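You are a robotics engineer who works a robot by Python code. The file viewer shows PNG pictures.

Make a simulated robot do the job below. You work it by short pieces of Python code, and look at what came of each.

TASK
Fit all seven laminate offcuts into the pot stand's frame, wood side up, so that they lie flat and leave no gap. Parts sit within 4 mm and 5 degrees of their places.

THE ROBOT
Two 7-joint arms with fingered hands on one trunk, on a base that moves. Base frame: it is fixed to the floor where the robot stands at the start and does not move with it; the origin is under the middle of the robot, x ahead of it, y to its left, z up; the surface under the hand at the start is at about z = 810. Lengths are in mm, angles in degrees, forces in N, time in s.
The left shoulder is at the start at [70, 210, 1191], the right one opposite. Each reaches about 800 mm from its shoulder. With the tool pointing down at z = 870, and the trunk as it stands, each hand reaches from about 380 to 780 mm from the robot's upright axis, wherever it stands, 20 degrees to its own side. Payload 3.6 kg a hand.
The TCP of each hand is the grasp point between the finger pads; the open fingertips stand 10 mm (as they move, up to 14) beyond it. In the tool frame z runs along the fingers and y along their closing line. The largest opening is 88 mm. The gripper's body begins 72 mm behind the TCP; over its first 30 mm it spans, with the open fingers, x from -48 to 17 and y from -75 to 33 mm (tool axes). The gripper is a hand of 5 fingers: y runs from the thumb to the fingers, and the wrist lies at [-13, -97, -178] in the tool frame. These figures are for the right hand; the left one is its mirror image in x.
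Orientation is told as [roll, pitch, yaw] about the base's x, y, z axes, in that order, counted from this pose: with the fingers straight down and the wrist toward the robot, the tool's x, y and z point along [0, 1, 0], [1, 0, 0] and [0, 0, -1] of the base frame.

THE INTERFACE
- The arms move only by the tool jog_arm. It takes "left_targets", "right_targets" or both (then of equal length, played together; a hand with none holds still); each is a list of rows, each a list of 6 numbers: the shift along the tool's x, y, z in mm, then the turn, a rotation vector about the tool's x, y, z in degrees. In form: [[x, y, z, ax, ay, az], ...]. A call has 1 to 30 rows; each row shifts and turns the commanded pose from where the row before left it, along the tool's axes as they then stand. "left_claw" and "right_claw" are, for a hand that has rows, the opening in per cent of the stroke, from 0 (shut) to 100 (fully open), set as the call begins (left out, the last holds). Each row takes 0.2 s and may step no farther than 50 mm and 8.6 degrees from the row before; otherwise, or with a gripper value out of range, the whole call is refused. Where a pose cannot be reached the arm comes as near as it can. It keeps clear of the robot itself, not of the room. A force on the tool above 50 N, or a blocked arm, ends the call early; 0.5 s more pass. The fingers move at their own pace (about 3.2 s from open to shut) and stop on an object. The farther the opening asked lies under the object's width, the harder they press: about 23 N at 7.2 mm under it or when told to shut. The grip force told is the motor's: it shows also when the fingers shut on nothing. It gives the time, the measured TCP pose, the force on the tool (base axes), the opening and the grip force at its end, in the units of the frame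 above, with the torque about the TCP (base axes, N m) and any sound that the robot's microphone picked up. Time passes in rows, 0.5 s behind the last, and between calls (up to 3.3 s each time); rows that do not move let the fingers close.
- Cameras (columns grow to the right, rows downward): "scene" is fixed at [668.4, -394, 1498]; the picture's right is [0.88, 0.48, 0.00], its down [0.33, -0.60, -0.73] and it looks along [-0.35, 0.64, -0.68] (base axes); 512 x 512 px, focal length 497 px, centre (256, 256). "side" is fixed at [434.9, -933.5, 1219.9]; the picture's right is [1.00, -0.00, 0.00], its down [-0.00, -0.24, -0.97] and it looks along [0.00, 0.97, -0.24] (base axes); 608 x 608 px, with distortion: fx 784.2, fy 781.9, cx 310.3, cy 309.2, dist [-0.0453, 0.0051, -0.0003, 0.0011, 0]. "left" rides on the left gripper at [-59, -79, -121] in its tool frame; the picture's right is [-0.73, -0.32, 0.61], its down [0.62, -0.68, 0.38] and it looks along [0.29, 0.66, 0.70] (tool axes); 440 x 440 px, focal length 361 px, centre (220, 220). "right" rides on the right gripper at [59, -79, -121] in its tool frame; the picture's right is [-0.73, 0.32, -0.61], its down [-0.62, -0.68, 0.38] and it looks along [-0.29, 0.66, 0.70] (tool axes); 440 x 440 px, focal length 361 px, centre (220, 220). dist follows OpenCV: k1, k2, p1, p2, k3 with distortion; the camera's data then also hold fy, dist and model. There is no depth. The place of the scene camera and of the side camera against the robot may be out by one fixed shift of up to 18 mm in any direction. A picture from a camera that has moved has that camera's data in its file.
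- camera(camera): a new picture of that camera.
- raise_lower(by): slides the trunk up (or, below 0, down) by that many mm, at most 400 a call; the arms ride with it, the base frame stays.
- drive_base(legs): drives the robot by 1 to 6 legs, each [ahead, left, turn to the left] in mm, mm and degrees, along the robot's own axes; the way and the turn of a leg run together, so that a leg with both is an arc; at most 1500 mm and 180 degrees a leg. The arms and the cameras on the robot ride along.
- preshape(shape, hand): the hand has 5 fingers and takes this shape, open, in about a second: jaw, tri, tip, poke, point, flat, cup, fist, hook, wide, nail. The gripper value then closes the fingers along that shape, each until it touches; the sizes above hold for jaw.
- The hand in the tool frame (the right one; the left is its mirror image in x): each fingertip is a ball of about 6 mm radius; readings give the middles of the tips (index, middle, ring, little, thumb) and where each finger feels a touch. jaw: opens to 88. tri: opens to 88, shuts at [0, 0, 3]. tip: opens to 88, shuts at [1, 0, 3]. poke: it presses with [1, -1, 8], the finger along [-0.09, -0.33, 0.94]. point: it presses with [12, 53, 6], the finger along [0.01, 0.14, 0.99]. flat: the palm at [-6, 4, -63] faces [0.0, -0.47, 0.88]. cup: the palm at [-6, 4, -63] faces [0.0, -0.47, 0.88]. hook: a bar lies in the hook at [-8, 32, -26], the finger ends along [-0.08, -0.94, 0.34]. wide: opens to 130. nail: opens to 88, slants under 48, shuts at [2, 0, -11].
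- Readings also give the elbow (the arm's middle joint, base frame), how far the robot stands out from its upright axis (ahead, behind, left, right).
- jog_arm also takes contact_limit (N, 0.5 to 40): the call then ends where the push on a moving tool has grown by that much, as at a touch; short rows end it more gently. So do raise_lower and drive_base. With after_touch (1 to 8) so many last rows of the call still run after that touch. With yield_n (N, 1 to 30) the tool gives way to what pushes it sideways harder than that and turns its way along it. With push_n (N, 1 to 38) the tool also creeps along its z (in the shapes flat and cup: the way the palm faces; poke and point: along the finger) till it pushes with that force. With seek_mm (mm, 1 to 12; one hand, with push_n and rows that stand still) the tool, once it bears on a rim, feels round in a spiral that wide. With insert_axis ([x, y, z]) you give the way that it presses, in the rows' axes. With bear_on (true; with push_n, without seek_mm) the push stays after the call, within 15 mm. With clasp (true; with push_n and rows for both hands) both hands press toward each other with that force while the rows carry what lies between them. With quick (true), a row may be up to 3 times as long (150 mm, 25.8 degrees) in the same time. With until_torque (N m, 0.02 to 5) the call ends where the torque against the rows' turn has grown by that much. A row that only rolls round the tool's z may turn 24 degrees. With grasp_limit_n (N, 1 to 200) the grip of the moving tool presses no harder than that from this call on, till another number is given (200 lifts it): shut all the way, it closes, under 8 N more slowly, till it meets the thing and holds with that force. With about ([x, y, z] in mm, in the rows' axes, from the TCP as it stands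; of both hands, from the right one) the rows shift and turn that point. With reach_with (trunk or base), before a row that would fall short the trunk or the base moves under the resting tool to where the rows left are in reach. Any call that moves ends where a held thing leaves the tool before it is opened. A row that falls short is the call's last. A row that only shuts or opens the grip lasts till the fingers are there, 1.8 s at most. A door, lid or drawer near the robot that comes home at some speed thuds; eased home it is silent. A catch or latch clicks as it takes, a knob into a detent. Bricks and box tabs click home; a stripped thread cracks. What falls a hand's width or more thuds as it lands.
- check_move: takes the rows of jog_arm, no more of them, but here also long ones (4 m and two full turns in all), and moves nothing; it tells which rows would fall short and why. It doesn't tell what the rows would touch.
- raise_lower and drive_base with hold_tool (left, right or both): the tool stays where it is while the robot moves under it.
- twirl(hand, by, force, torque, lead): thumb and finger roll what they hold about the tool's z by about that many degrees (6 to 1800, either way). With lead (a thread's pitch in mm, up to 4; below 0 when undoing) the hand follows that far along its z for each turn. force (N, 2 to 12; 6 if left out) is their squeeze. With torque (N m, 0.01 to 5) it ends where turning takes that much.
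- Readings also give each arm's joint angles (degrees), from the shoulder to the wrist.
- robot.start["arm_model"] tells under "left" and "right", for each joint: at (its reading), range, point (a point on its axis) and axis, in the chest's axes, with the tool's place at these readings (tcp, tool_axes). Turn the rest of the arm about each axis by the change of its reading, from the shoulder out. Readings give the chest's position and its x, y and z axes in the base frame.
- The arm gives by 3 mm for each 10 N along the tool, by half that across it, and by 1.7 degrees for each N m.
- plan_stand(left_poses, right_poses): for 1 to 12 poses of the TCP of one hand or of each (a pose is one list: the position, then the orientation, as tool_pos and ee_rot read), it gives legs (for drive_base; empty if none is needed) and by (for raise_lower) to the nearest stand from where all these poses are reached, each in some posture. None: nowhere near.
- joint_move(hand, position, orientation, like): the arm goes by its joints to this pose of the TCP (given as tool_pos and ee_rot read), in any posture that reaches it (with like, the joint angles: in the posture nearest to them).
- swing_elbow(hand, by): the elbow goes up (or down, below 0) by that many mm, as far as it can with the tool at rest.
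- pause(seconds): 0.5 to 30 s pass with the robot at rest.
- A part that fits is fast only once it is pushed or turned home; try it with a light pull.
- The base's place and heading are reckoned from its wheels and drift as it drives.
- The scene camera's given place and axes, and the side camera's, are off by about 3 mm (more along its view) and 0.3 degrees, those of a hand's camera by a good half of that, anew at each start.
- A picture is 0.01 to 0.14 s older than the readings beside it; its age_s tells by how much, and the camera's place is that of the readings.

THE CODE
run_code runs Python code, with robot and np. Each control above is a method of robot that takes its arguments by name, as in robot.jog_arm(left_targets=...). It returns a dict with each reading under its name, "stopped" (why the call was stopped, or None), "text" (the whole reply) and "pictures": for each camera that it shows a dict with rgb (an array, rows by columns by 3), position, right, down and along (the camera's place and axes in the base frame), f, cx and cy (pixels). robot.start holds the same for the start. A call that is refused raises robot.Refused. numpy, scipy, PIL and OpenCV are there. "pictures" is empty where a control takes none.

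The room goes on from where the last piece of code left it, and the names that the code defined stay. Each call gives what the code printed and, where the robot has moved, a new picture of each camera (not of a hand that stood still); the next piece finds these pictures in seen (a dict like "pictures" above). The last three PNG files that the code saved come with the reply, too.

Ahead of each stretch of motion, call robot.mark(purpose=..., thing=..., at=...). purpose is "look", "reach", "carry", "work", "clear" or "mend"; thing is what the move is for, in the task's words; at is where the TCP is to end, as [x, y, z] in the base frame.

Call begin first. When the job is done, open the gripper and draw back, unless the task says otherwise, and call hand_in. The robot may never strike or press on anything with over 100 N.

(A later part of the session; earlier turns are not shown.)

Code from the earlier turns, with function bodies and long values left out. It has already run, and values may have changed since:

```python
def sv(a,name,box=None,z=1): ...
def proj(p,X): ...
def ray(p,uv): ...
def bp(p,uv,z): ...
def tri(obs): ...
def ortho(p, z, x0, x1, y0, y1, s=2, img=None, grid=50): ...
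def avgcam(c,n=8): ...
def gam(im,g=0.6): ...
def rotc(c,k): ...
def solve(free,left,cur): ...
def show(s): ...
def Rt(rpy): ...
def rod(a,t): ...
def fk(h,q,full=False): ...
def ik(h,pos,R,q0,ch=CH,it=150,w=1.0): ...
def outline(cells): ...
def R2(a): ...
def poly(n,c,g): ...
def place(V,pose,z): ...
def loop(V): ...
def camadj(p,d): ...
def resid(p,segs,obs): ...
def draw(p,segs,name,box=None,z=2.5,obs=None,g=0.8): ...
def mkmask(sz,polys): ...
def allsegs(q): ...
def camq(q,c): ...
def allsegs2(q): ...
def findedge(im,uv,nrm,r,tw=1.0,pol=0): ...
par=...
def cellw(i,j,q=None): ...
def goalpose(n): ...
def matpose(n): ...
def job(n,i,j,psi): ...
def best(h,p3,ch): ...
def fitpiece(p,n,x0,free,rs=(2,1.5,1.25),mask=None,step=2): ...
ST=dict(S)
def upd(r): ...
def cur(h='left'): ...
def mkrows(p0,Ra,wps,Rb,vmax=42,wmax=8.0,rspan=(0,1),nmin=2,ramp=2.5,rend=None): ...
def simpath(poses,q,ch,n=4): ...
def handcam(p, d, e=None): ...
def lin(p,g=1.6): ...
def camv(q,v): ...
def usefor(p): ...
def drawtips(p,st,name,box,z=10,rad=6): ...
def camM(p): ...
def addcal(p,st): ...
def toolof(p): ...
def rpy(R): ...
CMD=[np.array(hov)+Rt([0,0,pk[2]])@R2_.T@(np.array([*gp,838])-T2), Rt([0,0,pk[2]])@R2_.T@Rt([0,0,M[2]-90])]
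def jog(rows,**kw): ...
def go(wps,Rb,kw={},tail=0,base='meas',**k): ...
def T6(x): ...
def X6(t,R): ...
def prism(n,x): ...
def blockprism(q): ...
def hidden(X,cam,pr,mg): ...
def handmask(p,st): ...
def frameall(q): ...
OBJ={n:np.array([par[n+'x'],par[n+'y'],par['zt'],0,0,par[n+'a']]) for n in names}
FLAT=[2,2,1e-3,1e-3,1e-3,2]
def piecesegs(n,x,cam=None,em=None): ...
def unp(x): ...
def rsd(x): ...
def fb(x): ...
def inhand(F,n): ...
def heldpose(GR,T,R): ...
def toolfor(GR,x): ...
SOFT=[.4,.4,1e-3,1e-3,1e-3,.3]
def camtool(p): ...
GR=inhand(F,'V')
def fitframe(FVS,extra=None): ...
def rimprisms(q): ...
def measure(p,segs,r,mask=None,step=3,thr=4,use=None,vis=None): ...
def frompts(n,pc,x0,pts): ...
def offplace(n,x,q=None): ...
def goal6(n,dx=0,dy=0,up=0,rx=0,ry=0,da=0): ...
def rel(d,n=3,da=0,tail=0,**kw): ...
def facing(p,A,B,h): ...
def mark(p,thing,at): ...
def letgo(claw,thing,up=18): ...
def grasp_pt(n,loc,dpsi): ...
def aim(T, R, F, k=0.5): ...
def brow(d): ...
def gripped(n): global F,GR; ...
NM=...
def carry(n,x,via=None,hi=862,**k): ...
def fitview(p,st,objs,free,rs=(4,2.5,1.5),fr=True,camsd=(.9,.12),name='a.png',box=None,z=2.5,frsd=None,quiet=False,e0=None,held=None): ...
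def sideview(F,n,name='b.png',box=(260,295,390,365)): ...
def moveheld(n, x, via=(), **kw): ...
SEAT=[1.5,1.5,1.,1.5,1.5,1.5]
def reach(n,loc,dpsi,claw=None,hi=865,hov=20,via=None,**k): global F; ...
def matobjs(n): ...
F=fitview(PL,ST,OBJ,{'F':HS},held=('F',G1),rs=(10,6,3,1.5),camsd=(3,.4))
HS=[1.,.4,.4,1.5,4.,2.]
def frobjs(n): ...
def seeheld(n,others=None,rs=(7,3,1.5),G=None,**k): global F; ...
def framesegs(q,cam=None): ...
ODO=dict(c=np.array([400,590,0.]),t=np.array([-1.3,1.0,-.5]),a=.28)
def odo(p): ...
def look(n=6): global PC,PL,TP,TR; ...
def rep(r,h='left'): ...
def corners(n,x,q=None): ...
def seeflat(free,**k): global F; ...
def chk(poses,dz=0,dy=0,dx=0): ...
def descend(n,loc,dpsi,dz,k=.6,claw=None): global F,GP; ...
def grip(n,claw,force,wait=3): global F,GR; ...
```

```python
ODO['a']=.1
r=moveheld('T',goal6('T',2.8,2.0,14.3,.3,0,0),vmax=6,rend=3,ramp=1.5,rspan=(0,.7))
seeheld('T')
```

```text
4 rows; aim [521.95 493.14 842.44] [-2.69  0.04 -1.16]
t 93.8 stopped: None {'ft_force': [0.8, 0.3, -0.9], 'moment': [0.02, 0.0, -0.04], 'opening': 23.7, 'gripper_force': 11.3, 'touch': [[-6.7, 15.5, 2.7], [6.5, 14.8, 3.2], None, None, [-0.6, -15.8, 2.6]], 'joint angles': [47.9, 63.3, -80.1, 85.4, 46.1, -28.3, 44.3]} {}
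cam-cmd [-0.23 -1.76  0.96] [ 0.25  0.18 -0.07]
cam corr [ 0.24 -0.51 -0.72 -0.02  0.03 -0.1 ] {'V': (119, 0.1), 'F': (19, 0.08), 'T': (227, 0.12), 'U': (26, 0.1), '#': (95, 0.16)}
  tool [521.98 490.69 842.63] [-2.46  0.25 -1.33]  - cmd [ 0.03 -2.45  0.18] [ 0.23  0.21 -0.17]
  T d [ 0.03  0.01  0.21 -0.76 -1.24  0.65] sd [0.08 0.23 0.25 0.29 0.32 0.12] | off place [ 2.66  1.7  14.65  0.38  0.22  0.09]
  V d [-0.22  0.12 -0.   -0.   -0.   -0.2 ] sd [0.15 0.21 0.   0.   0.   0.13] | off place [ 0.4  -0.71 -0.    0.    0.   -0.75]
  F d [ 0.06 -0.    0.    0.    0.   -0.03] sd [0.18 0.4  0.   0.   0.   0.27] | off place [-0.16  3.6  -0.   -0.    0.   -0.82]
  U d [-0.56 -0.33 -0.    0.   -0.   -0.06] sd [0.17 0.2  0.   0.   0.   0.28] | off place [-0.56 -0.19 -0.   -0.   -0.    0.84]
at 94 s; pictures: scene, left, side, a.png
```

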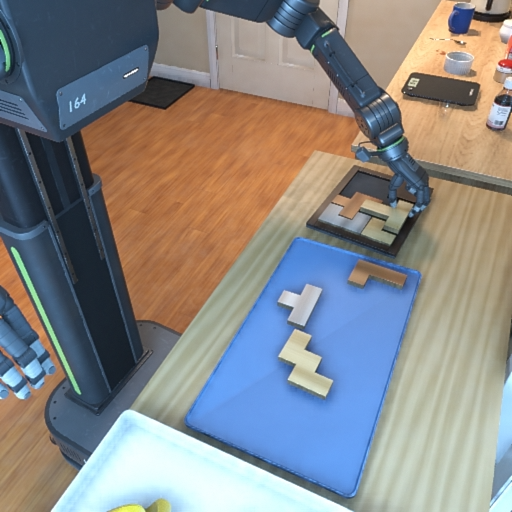

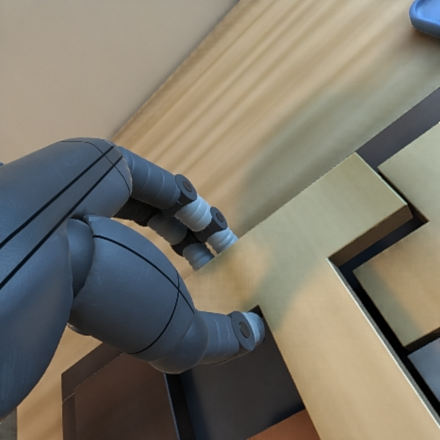

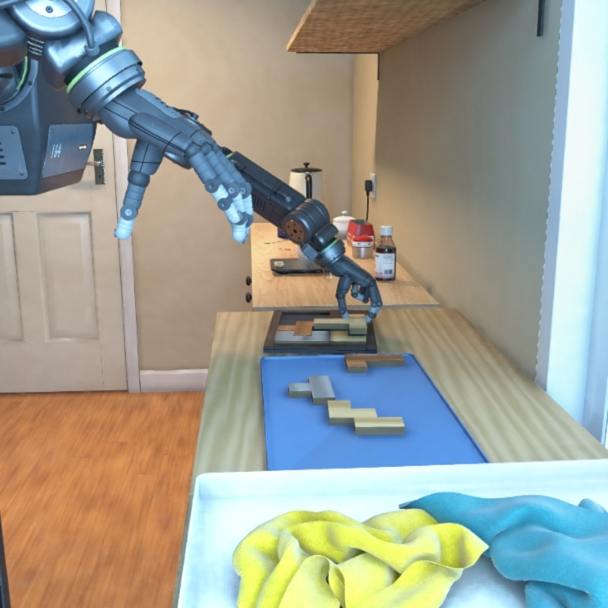

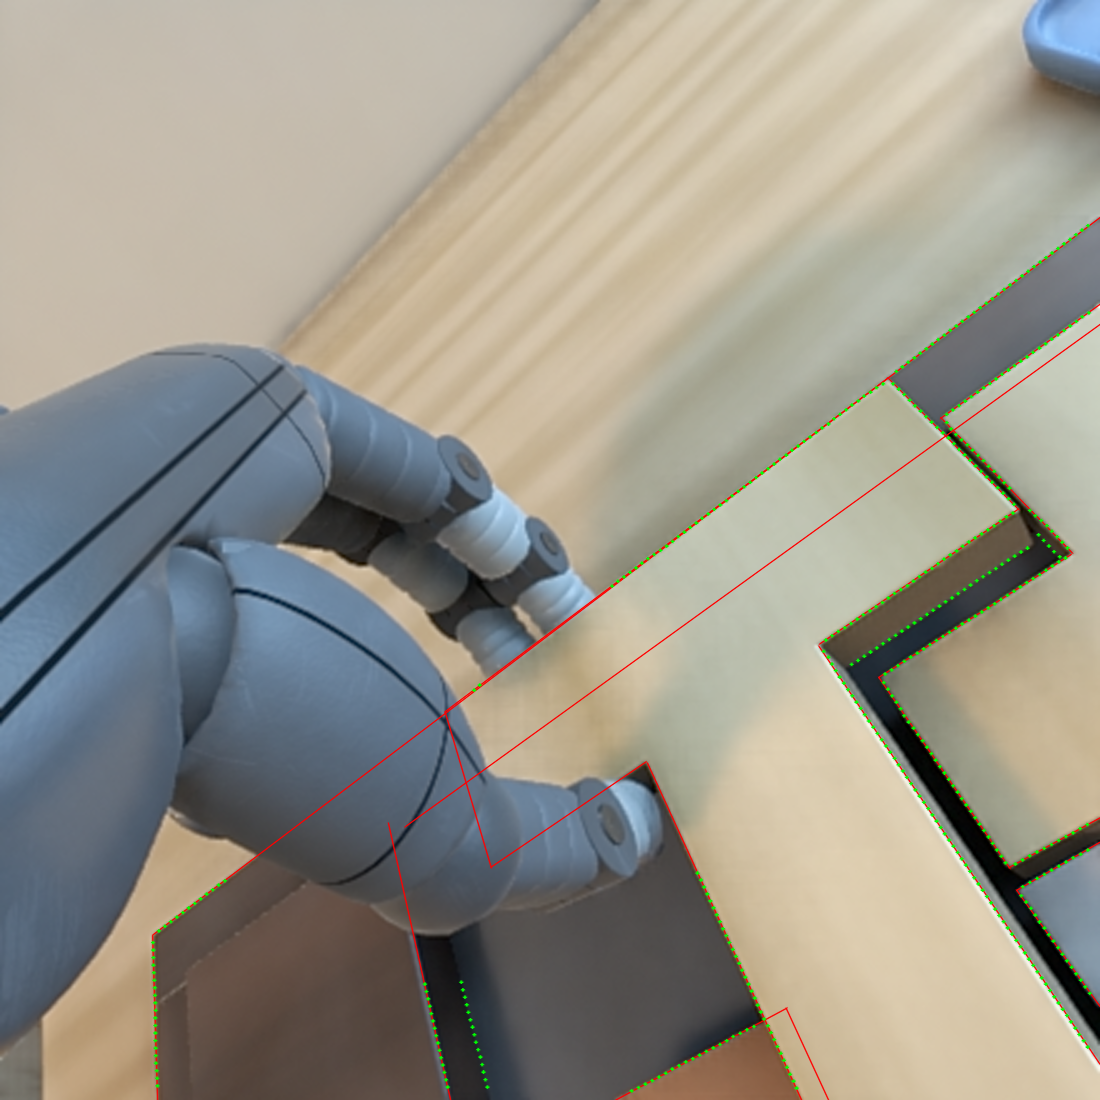

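```python
def poly_move(n,xs,steps,**kw):
    G1=inhand(F,n); p,R=CMD; rows=[]
    for x,k in zip(xs,steps):
        T,Rn=aim(*toolfor(G1,x),F,1.); rows+=mkrows(p,R,[T],Rn,nmin=k,ramp=1); p,R=T,Rn
    return jog(rows+[[0.]*6]*kw.pop('tail',2),**kw)
r=poly_move('T',[goal6('T',2.6,1.8,9.0),goal6('T',-1.0,1.6,8.5)],[3,3])
seeheld('T',others={'V':FLAT})
```

```text
t 95.5 stopped: None {'ft_force': [-0.2, 0.8, -0.3], 'mean force': [-0.21, -0.79, -0.68], 'moment': [0.02, 0.0, 0.01], 'opening': 23.7, 'gripper_force': 11.9, 'touch': [[-6.3, 15.4, 2.6], [6.7, 15.2, 2.5], None, None, [-0.7, -16.2, 3.0]], 'joint angles': [46.8, 63.3, -79.9, 84.8, 45.5, -26.9, 44.8]} {}
cam-cmd [ 0.31  0.04 -0.04] [0.18 0.14 0.06]
cam corr [-0.01 -0.93  0.16 -0.   -0.02 -0.12] {'V': (98, 0.12), 'F': (24, 0.09), 'T': (200, 0.07), 'U': (35, 0.11), '#': (148, 0.2)}
  tool [518.78 492.06 836.36] [-2.88 -0.07 -1.3 ]  - cmd [ 0.45 -1.06  0.15] [ 0.18  0.12 -0.06]
  T d [ 0.01 -0.04  0.04 -0.47 -0.75  0.43] sd [0.07 0.22 0.25 0.28 0.3  0.11] | off place [-0.59  2.93  8.49 -0.1  -0.35  0.14]
  V d [-0.68  0.58 -0.   -0.   -0.    0.36] sd [0.18 0.26 0.   0.   0.   0.17] | off place [ 0.14 -0.48 -0.    0.    0.   -0.19]
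  F d [-0.01 -0.16 -0.   -0.   -0.   -0.17] sd [0.2  0.3  0.   0.   0.   0.21] | off place [-0.28  3.36 -0.   -0.    0.   -0.96]
  U d [-0.62 -0.12 -0.    0.   -0.   -0.04] sd [0.19 0.22 0.   0.   0.   0.27] | off place [-0.62  0.01 -0.   -0.   -0.    0.86]
at 96 s; pictures: scene, left, side, a.png
```

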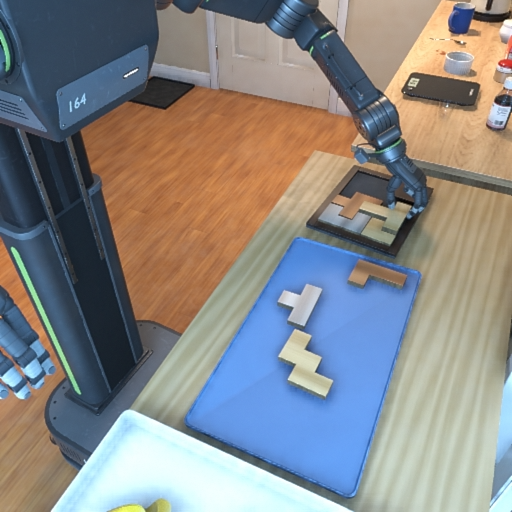

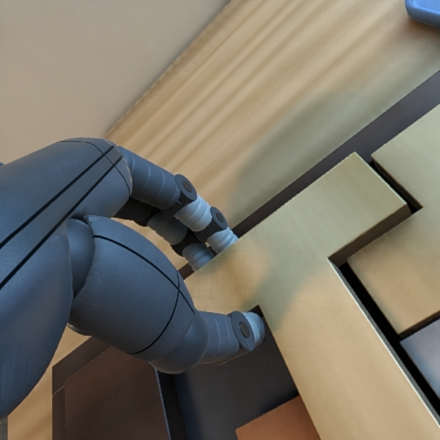

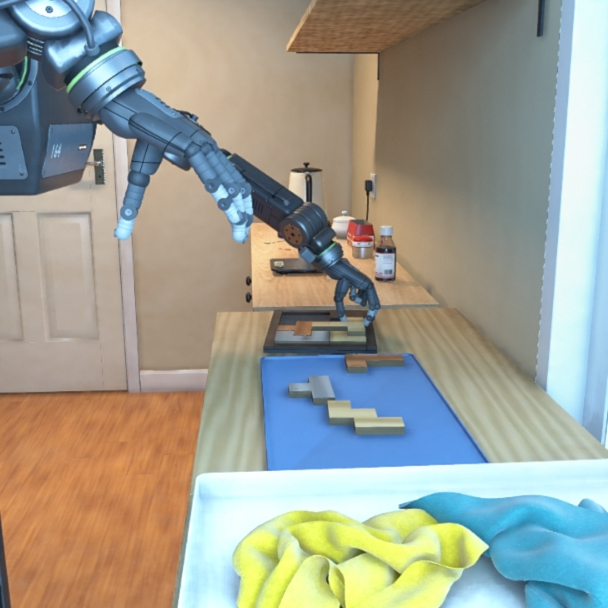

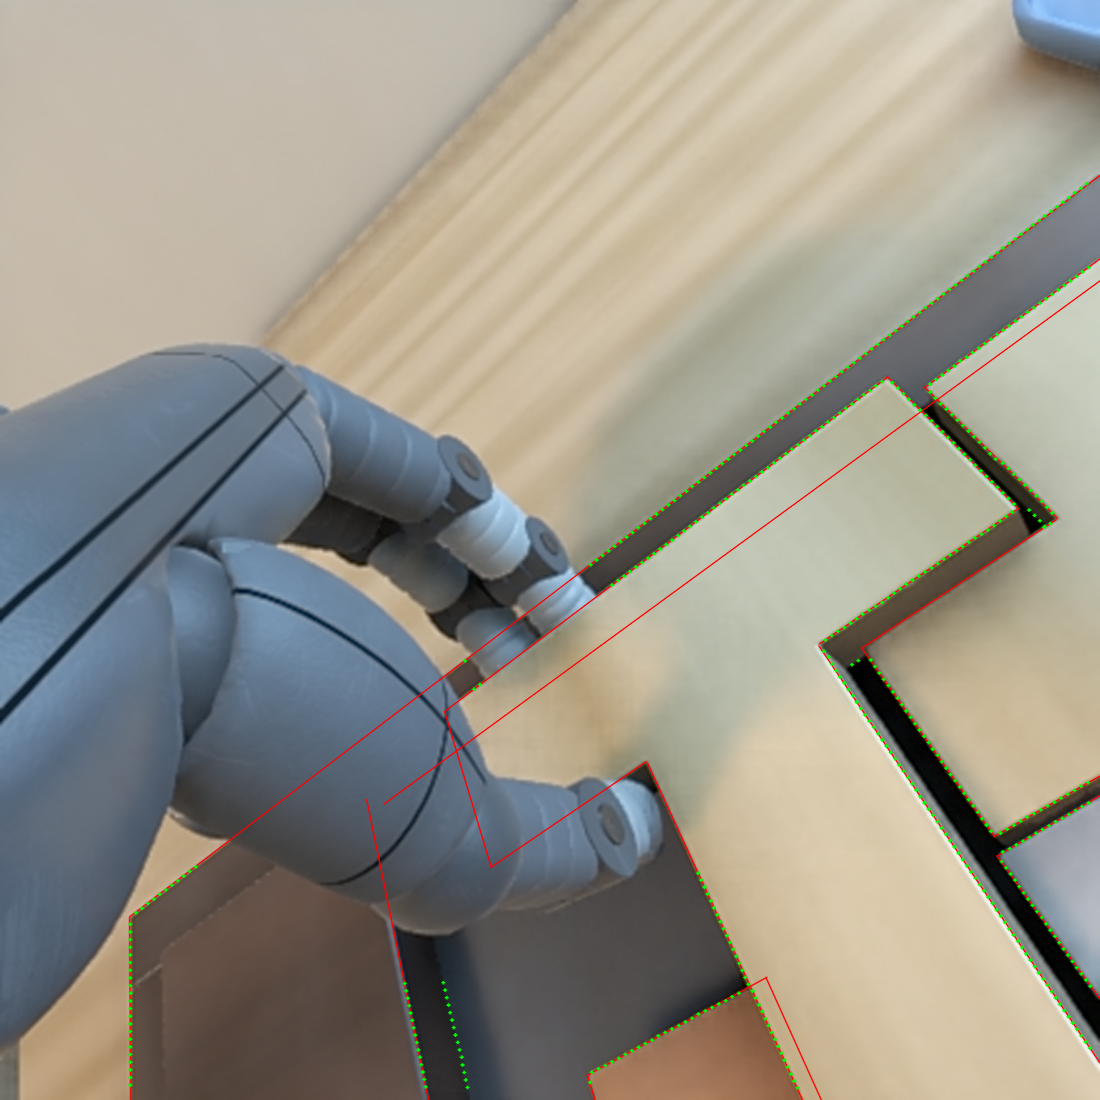

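```python
for m in 'VU': OBJ[m]=F['o'][m]
r=poly_move('T',[goal6('T',-.4,2.2,3.8,0,-.8,0),goal6('T',-.2,-1.2,3.7,0,-.8,0)],[3,3])
seeheld('T',others={'V':FLAT})
```

```text
t 97.3 stopped: None {'ft_force': [0.3, 0.7, 2.3], 'mean force': [0.28, 1.34, 2.19], 'moment': [0.03, -0.04, 0.01], 'opening': 23.6, 'gripper_force': 11.7, 'touch': [[-7.1, 13.5, 2.9], [8.6, 15.7, 5.1], None, None, [1.2, -16.7, 2.9]], 'joint angles': [46.0, 62.9, -79.5, 84.6, 44.1, -26.0, 45.5]} {}
cam-cmd [0.94 0.86 1.91] [-0.06 -0.18 -0.27]
cam corr [-0.11 -0.39  0.55  0.05  0.02 -0.15] {'V': (73, 0.05), 'F': (24, 0.08), 'T': (262, 0.09), 'U': (26, 0.16), '#': (148, 0.09)}
  tool [519.57 489.3  834.1 ] [-2.95 -0.8  -1.8 ]  - cmd [0.92 0.36 2.48] [-0.   -0.17 -0.42]
  T d [-0.01 -0.25 -0.01  0.03 -0.12 -0.01] sd [0.08 0.22 0.24 0.29 0.32 0.11] | off place [-0.68  1.85  5.97 -0.17 -0.8  -1.82]
  V d [-1.92  0.91 -0.   -0.   -0.    1.39] sd [0.18 0.28 0.   0.   0.   0.17] | off place [-1.29 -0.15 -0.    0.    0.    1.2 ]
  F d [-0.35  0.02 -0.   -0.   -0.    0.07] sd [0.21 0.4  0.   0.   0.   0.26] | off place [-0.52  3.66 -0.   -0.    0.   -0.72]
  U d [-0.   -0.05 -0.    0.   -0.   -0.09] sd [0.4  0.23 0.   0.   0.   0.28] | off place [-0.66  0.01 -0.   -0.   -0.    0.76]
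at 97 s; pictures: scene, side, a.png
```

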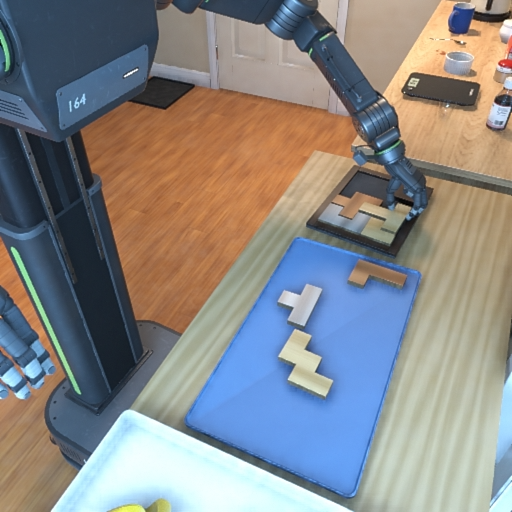

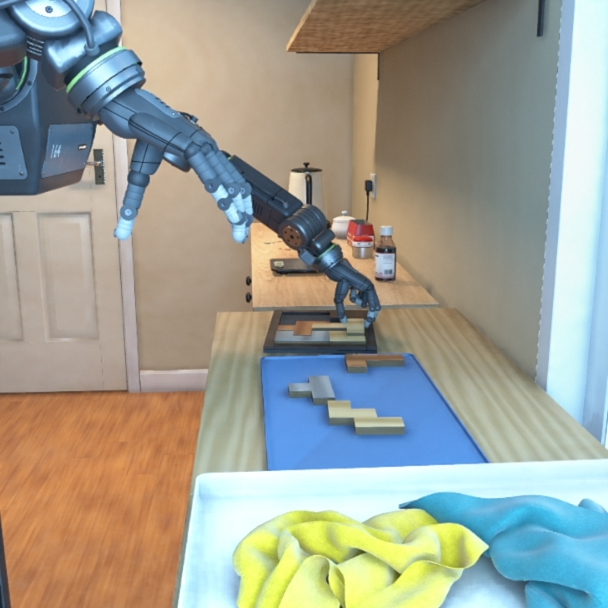

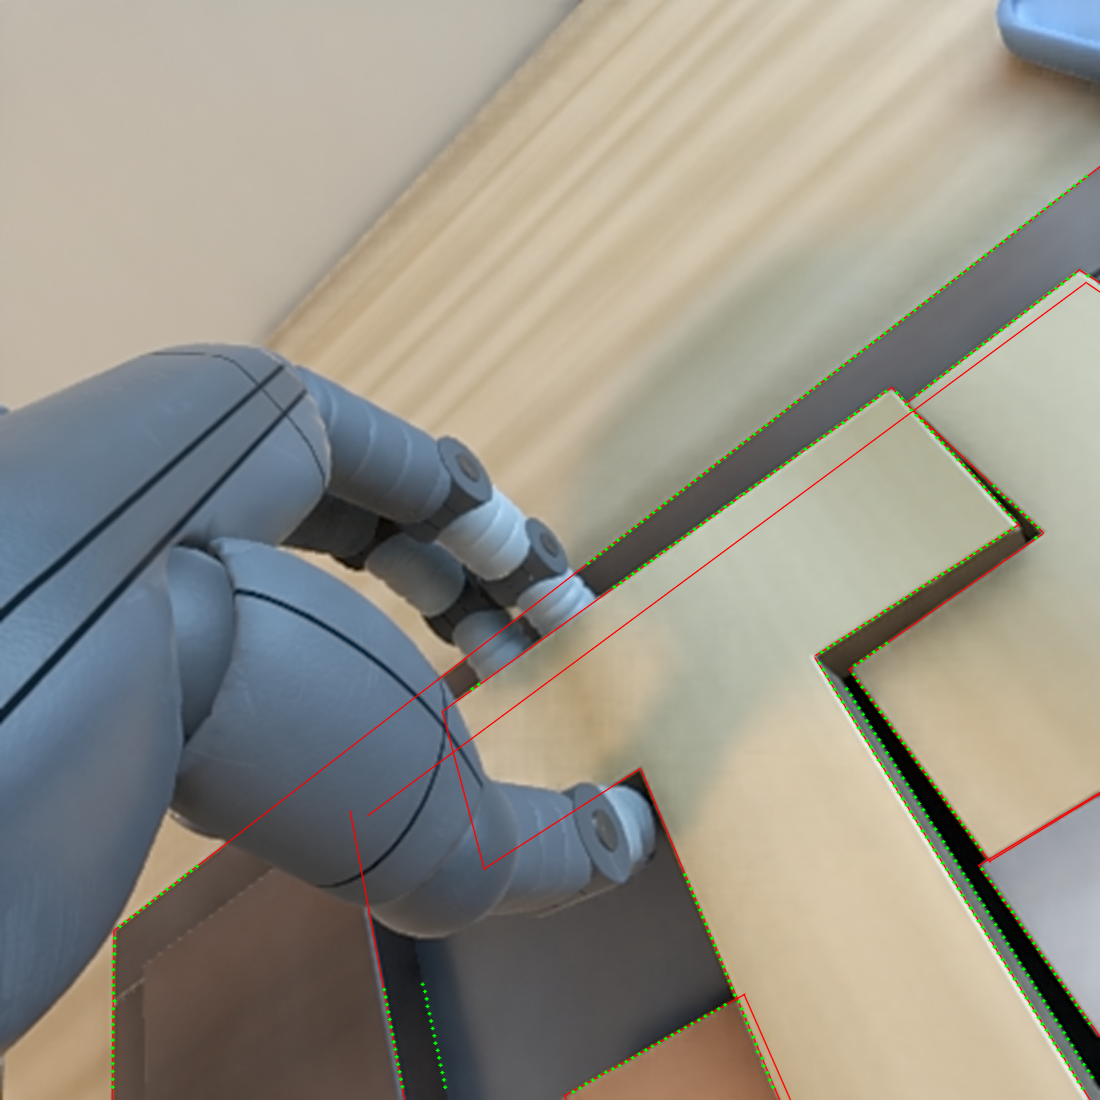

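```python
for m in 'VU': OBJ[m]=F['o'][m]
G1=inhand(F,'T'); T,R=toolfor(G1,goal6('T',-.7,1.2,6.2,.5,-1.2,0))
R=aim(T,R,F,1.)[1]; T=T-np.array([.7,-.3,.4])
r=go([T],R,base='cmd',nmin=3,ramp=1,tail=2)
seeheld('T',others={'V':FLAT}); corners('T',F['o']['T'])
```

```text
5 rows; aim [518.07 489.64 834.35] [-2.29 -1.03  0.44]
t 98.5 stopped: None {'ft_force': [0.1, 0.4, -0.4], 'mean force': [0.45, -0.47, -0.13], 'moment': [0.0, -0.03, -0.03], 'opening': 23.7, 'gripper_force': 11.9, 'touch': [[-6.9, 13.9, 3.2], [8.5, 15.1, 4.3], None, None, [-1.3, -16.9, 3.3]], 'joint angles': [44.4, 62.8, -77.5, 85.9, 39.2, -28.3, 50.4]} {}
cam-cmd [1.46 0.27 0.2 ] [ 0.06 -0.06 -0.03]
cam corr [-0.7  -0.7  -0.01  0.07  0.12 -0.24] {'V': (92, 0.06), 'F': (37, 0.08), 'T': (201, 0.11), '#': (148, 0.13)}
  tool [518.8  489.03 834.44] [-2.15 -0.98  0.16]  - cmd [ 0.73 -0.61  0.09] [ 0.14  0.06 -0.27]
  T d [ 0.   -0.13  0.   -0.    0.04  0.03] sd [0.08 0.23 0.24 0.28 0.32 0.11] | off place [-0.16  0.29  6.04  0.11 -1.15  0.87]
  V d [ 0.06 -0.3  -0.   -0.   -0.   -0.04] sd [0.19 0.33 0.   0.   0.   0.21] | off place [-1.24 -0.43 -0.    0.    0.    1.16]
  F d [-0.43  0.45  0.    0.   -0.    0.36] sd [0.22 0.28 0.   0.   0.   0.21] | off place [-0.49  4.25 -0.   -0.    0.   -0.43]
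  U d [-0.  0. -0. -0. -0. -0.] sd [0.4 0.4 0.  0.  0.  0.3] | off place [-0.66  0.01 -0.   -0.   -0.    0.76]
   corner [4.5 0.5] bottom off [0.79 0.86 6.62]
   corner [4.5 3.5] bottom off [-0.66  0.84  6.86]
   corner [3.5 3.5] bottom off [-0.65  0.37  6.23]
   corner [3.5 2.5] bottom off [-0.16  0.37  6.15]
   corner [1.5 2.5] bottom off [-0.14 -0.6   4.87]
   corner [1.5 1.5] bottom off [ 0.34 -0.59  4.79]
   corner [3.5 1.5] bottom off [0.32 0.38 6.07]
   corner [3.5 0.5] bottom off [0.8  0.38 5.99]
at 98 s; pictures: scene, side, a.png
```

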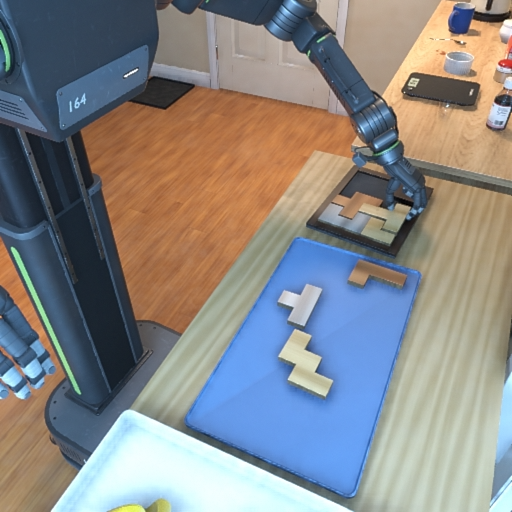

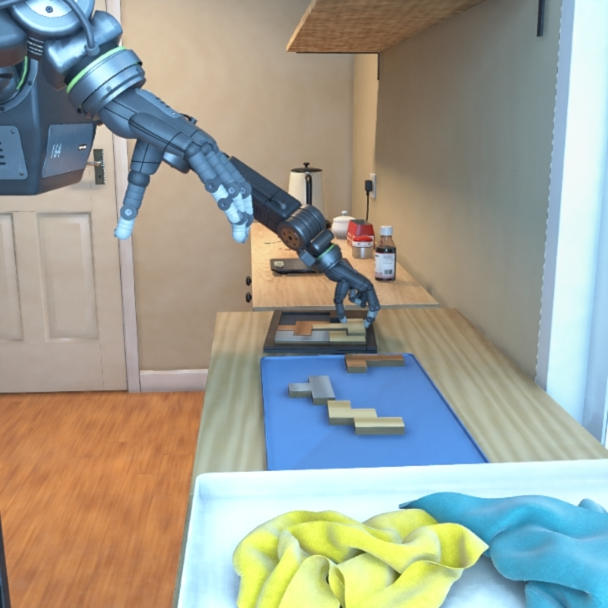

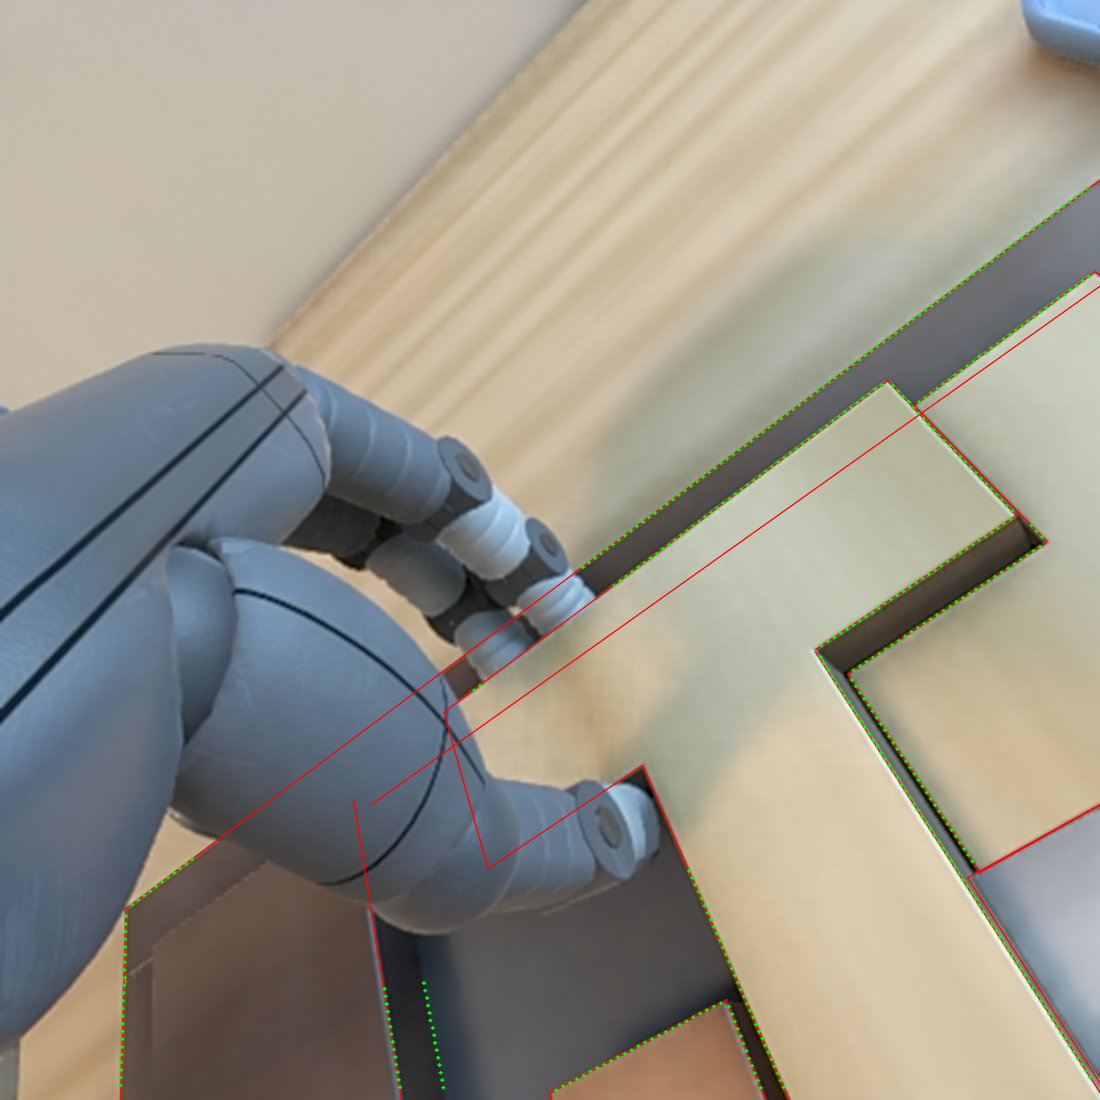

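```python
r=moveheld('T',goal6('T',-.7,.6,6.1,.1,-1.15,.2),nmin=1,ramp=1)
seeheld('T',others={'V':FLAT},name=None); o=offplace('T',F['o']['T'])
assert o[0]+.25+abs(o[5])*.84<.6
mark('clear',NM['T'],CMD[0]+[0,0,1])
r=jog([brow([0,0,.6]),[0.]*6],left_claw=45)
OBJ['T']=goal6('T',-.5,.8)
seeflat({'T':SEAT}); sideview(F,'T','c.png')
```

```text
1 rows; aim [517.83 489.73 834.41] [-2.29 -1.03 -0.23]
t 99.2 stopped: None {'ft_force': [0.1, -0.1, -0.1], 'moment': [-0.02, -0.04, 0.02], 'opening': 23.7, 'gripper_force': 11.6, 'touch': [[-7.4, 14.5, 2.5], [7.8, 14.7, 2.7], None, None, [0.8, -16.6, 3.0]], 'joint angles': [44.9, 63.0, -78.1, 85.6, 40.6, -27.7, 48.7]} {}
cam-cmd [-0.22  1.25 -0.63] [ 0.13  0.1  -0.25]
cam corr [ 0.84 -0.67  0.79  0.01 -0.04 -0.19] {'V': (100, 0.07), 'F': (25, 0.1), 'T': (261, 0.09), 'U': (27, 0.12), '#': (148, 0.1)}
  tool [518.71 490.06 834.64] [-2.15 -0.97 -0.67]  - cmd [0.88 0.34 0.23] [ 0.14  0.06 -0.44]
  T d [-0.   -0.28  0.01  0.04 -0.09 -0.02] sd [0.07 0.22 0.24 0.28 0.31 0.11] | off place [-0.82  1.54  6.39 -0.18 -1.03  0.03]
  V d [-0.04  0.01 -0.   -0.   -0.    0.06] sd [0.18 0.29 0.   0.   0.   0.2 ] | off place [-1.31 -0.15 -0.    0.    0.    1.26]
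  F d [-0.46  0.02 -0.   -0.   -0.    0.06] sd [0.22 0.4  0.   0.   0.   0.26] | off place [-0.63  3.65 -0.   -0.    0.   -0.73]
  U d [ 0.    0.01  0.    0.   -0.   -0.08] sd [0.4  0.23 0.   0.   0.   0.28] | off place [-0.68  0.07 -0.   -0.   -0.    0.68]
t 101.1 stopped: None {'ft_force': [0.5, 0.2, -0.6], 'moment': [0.02, 0.03, 0.03], 'opening': 38.0, 'gripper_force': 0.1, 'joint angles': [45.0, 62.9, -78.1, 85.6, 40.7, -27.7, 48.6]} {}
cam-cmd [ 0.19  0.65 -1.07] [ 0.1   0.1  -0.27]
cam corr [ 0.87 -0.85  0.94  0.04 -0.02 -0.18] {'V': (85, 0.1), 'F': (37, 0.05), 'T': (215, 0.09), 'U': (27, 0.14), '#': (147, 0.11)}
  tool [519.11 489.36 834.95] [-2.15 -0.95 -0.68]  - cmd [ 1.27 -0.37 -0.06] [ 0.14  0.08 -0.45]
  V d [ 0.01 -0.05 -0.   -0.   -0.    0.01] sd [0.17 0.22 0.   0.   0.   0.15] | off place [-1.28 -0.2  -0.    0.    0.    1.21]
  F d [-0.46  0.48  0.    0.   -0.    0.34] sd [0.21 0.27 0.   0.   0.   0.2 ] | off place [-0.52  4.27 -0.   -0.    0.   -0.45]
  T d [-0.8   0.9   0.14  0.13 -0.12 -0.9 ] sd [0.27 0.22 0.35 0.33 0.39 0.23] | off place [-0.83  1.97  0.25  0.13  0.13 -0.9 ]
  U d [-0.   -0.06 -0.    0.   -0.   -0.08] sd [0.4  0.2  0.   0.   0.   0.28] | off place [-0.68 -0.   -0.   -0.   -0.    0.68]
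at 101 s; pictures: scene, left, side, a.png, c.png
```

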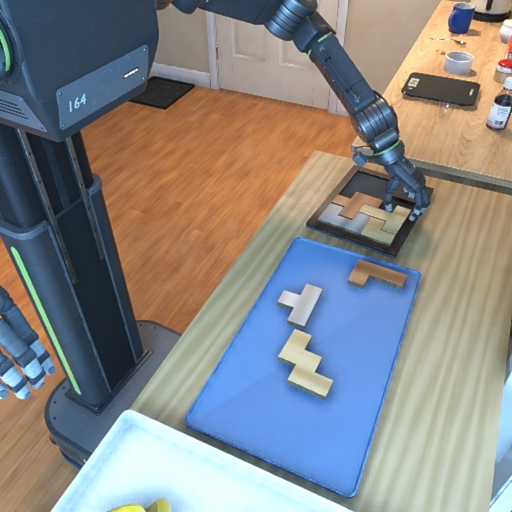

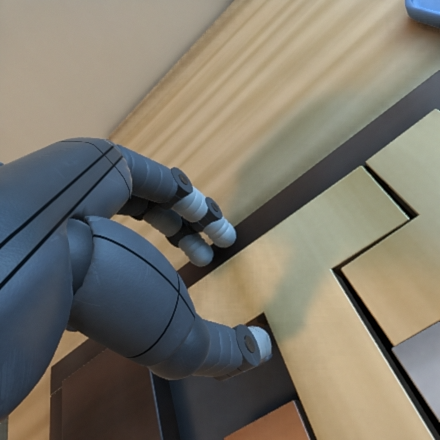

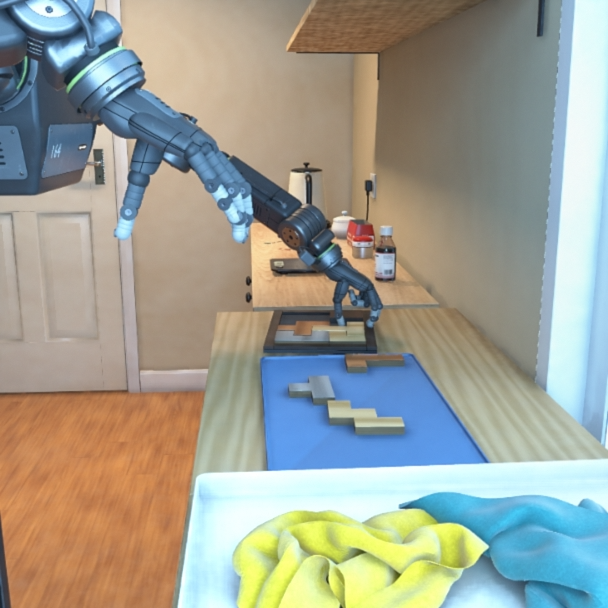

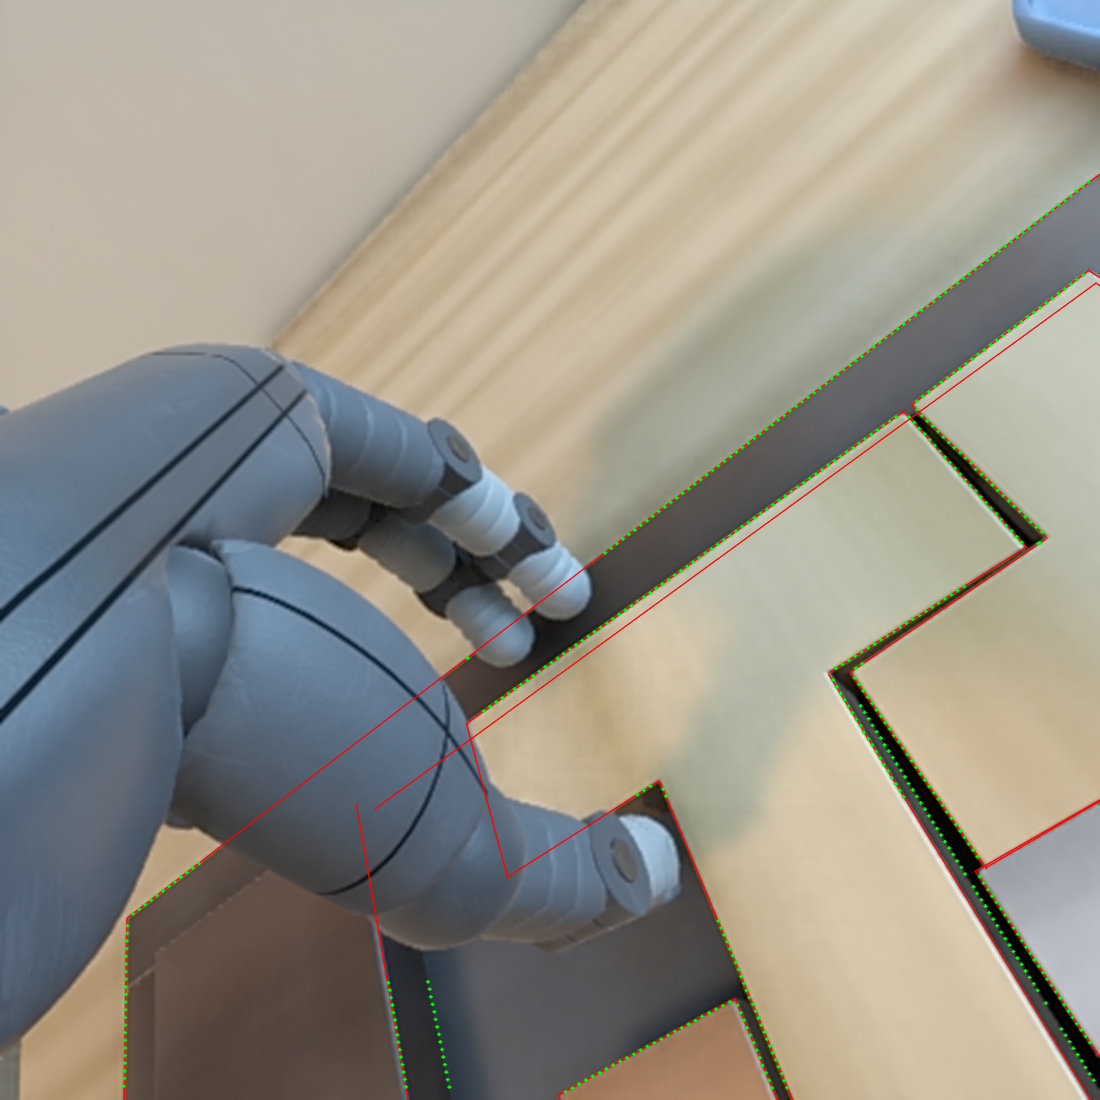

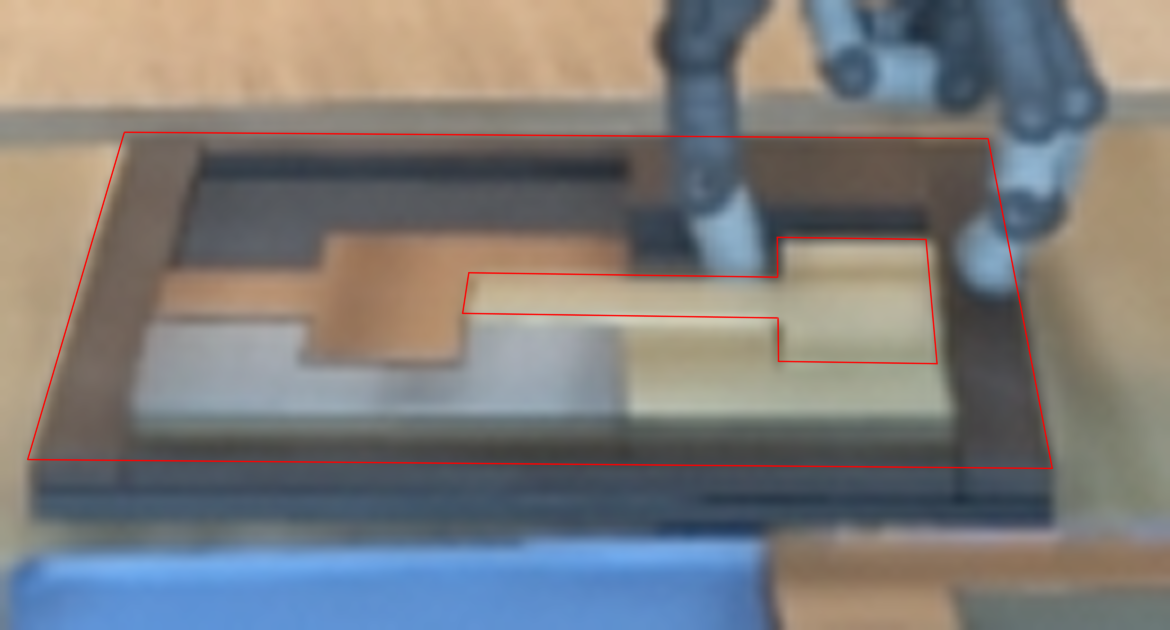

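```python
for m in 'VU': OBJ[m]=F['o'][m]
OBJ['T']=goal6('T',-.83,1.97,0,0,0,-.9); OBJ['F']=goal6('F',-.5,4.2,0,0,0,-.6)
def fpt(x,y,z): return np.r_[cellw(x/32,y/32),z]
def tofr(X): return np.r_[R2(-par['fa'])@(X[:2]-[par['fx'],par['fy']]),X[2]]
TH=np.array([0,-25.6,2.2])
print('thumb now',tofr(F['tool'][0]+F['tool'][1]@TH).round(1))
def tipmove(tip,pts,Rn,tail=2,**kw):
    # pts: (x, y, z in frame coordinates, mm a row)
    e=F['tool'][0]-CMD[0]; p,R=CMD; rows=[]
    for x,y,z,v in pts:
        T=fpt(x,y,z)-Rn@tip-e; rows+=mkrows(p,R,[T],Rn,vmax=v,wmax=5,nmin=1,ramp=1); p,R=T,Rn
    return jog(rows+[[0.]*6]*tail,**kw)
Rp=Rt([0,-16,par['fa']]); print('fingers over thumb',(Rp@(np.array([0,25,3])-TH)).round(1))
mark('work',NM['T'],fpt(108.3,83.5,827.5)-Rp@TH)
r=tipmove(TH,[(102.5,90.5,827.5,4),(108.3,83.5,827.5,2)],Rp)
OBJ['T']=goal6('T',.6,-1); OBJ['V']=goal6('V',-1,-.7); OBJ['U']=goal6('U',-.7,-.7)
seeflat({'T':FLAT,'V':FLAT,'F':FLAT}); print('thumb now',tofr(F['tool'][0]+F['tool'][1]@TH).round(1))
```

```text
thumb now [102.9  89.7 832.3]
fingers over thumb [48.8 -1.7 13.2]
t 103.4 stopped: None {'ft_force': [-0.9, 0.8, -1.2], 'mean force': [-0.36, 0.91, -0.06], 'moment': [0.0, -0.01, 0.03], 'opening': 39.5, 'gripper_force': 0.1, 'touch': [None, None, None, None, [-2.6, -23.8, 2.5]], 'joint angles': [24.2, 61.6, -58.0, 89.9, 0.7, -22.8, 73.3]} {}
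cam-cmd [ 1.27 -0.33  1.87] [ 0.12 -0.16 -0.29]
cam corr [-0.48 -0.52 -1.21 -0.    0.05 -0.15] {'V': (59, 0.05), 'F': (16, 0.04), 'T': (116, 0.06), '#': (162, 0.13)}
  tool [522.34 481.63 837.29] [  0.12 -16.11  -2.39]  - cmd [ 0.85 -1.14  0.56] [ 0.12 -0.11 -0.44]
  V d [-0.24 -0.19 -0.   -0.   -0.   -0.18] sd [0.28 0.68 0.   0.   0.   0.35] | off place [-1.3  -0.83 -0.    0.    0.   -0.18]
  F d [-0.41  0.18 -0.   -0.   -0.    0.04] sd [0.39 1.11 0.   0.   0.   0.82] | off place [-0.9   4.39 -0.    0.    0.   -0.56]
  T d [-0.49 -0.87 -0.    0.    0.   -0.07] sd [0.26 0.37 0.   0.   0.   0.28] | off place [ 0.18 -1.86 -0.   -0.    0.   -0.07]
  U d [-0.  0. -0.  0.  0.  0.] sd [0.4 0.4 0.  0.  0.  0.3] | off place [-0.7 -0.7  0.  -0.   0.  -0. ]
thumb now [107.9  82.9 828.1]
at 103 s; pictures: scene, left, side, a.png
```

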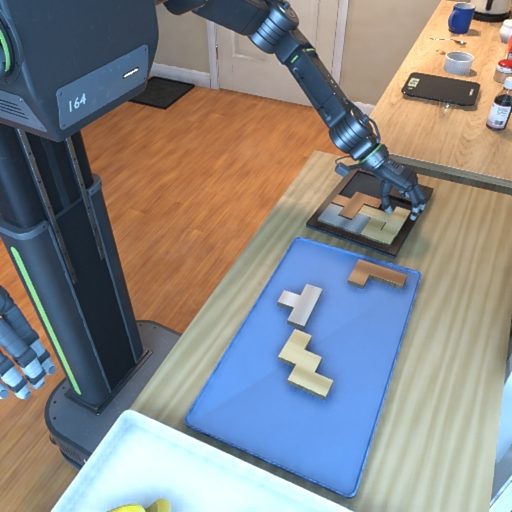

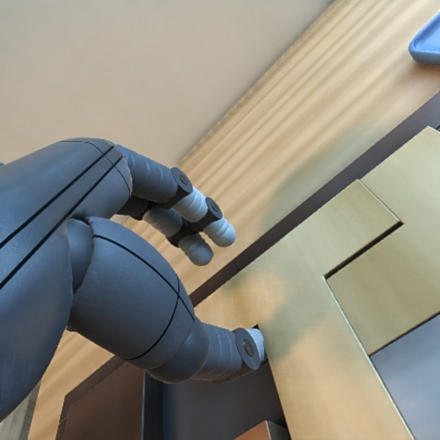

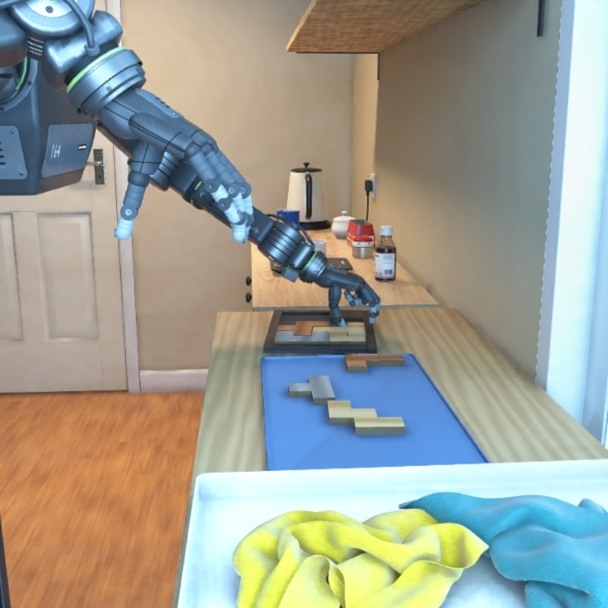

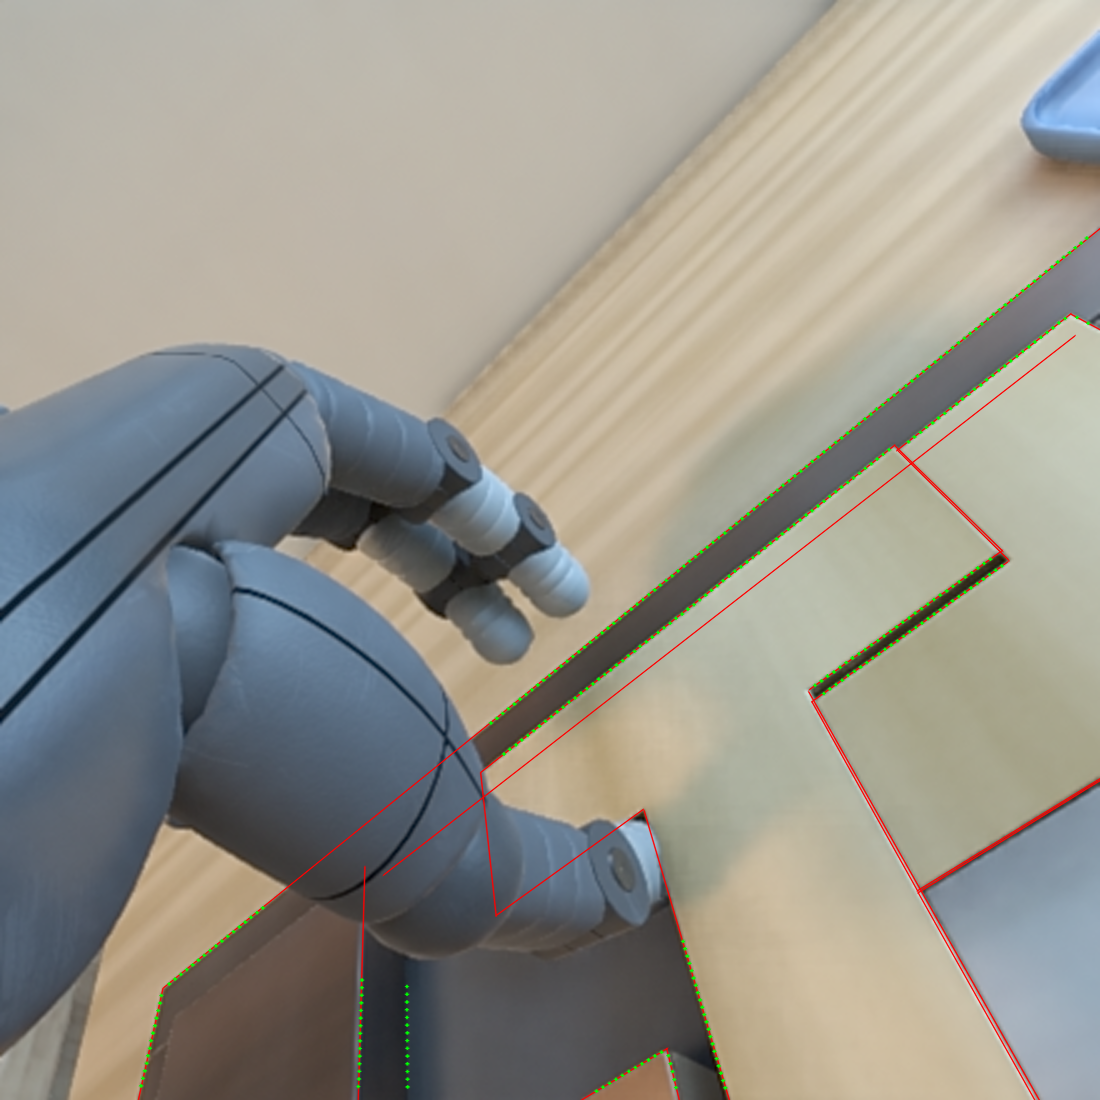

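```python
for m in 'VTF': OBJ[m]=F['o'][m]
mark('work',NM['F'],fpt(47,113.5,827.5)-Rp@TH)
e=F['tool'][0]-CMD[0]; W_=lambda x,y,z=827.8:fpt(x,y,z)-Rp@TH-e
rows=mkrows(CMD[0],Rp,[W_(109.5,83.1)],Rp,nmin=2,ramp=1)+[[0.]*6]
rows+=mkrows(W_(109.5,83.1),Rp,[W_(98,100),W_(98,131),W_(75,131),W_(49,131),W_(48.5,123.5)],Rp,vmax=14,ramp=3,rend=3)
rows+=mkrows(W_(48.5,123.5),Rp,[W_(47,113.5)],Rp,vmax=2.5,ramp=1,rend=2)
r=jog(rows+[[0.]*6]*2)
OBJ['F']=goal6('F',-.7,-1.9); OBJ['T']=goal6('T',.7,-1.9)
seeflat({'T':FLAT,'F':FLAT}); print('thumb now',tofr(F['tool'][0]+F['tool'][1]@TH).round(1))
```

```text
t 107.5 stopped: None {'ft_force': [-0.5, 0.1, 0.9], 'mean force': [-0.03, 0.44, -0.16], 'moment': [0.03, 0.0, -0.05], 'opening': 39.1, 'gripper_force': 0.0, 'touch': [None, None, None, None, [-5.5, -26.7, 1.6]], 'joint angles': [6.7, 69.8, -46.5, 96.9, -13.0, -19.5, 86.8]} {}
cam-cmd [-0.56  0.69  0.42] [ 0.11 -0.13 -0.35]
cam corr [ 0.44 -0.31 -0.24  0.06 -0.05 -0.01] {'V': (63, 0.15), 'F': (182, 0.11), 'T': (158, 0.12), 'U': (15, 0.16), '#': (177, 0.21)}
  tool [461.64 516.08 836.75] [  0.18 -16.18  -2.32]  - cmd [-0.03  0.47  0.33] [ 0.18 -0.18 -0.37]
  V d [ 0.13 -0.04 -0.   -0.   -0.   -0.15] sd [0.23 0.2  0.   0.   0.   0.24] | off place [-1.23 -0.8   0.    0.    0.   -0.34]
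  F d [-0.13  0.6  -0.   -0.   -0.   -0.75] sd [0.17 0.32 0.   0.   0.   0.15] | off place [-1.19 -1.73 -0.   -0.    0.   -0.75]
  T d [-0.68  0.1  -0.    0.    0.   -0.03] sd [0.24 0.21 0.   0.   0.   0.19] | off place [ 0.04 -1.81 -0.   -0.    0.   -0.03]
  U d [-0.23  0.01 -0.   -0.    0.   -0.  ] sd [0.22 0.4  0.   0.   0.   0.29] | off place [-0.93 -0.7  -0.    0.   -0.   -0.  ]
thumb now [ 46.1 115.2 827.5]
at 108 s; pictures: scene, left, side, a.png
```

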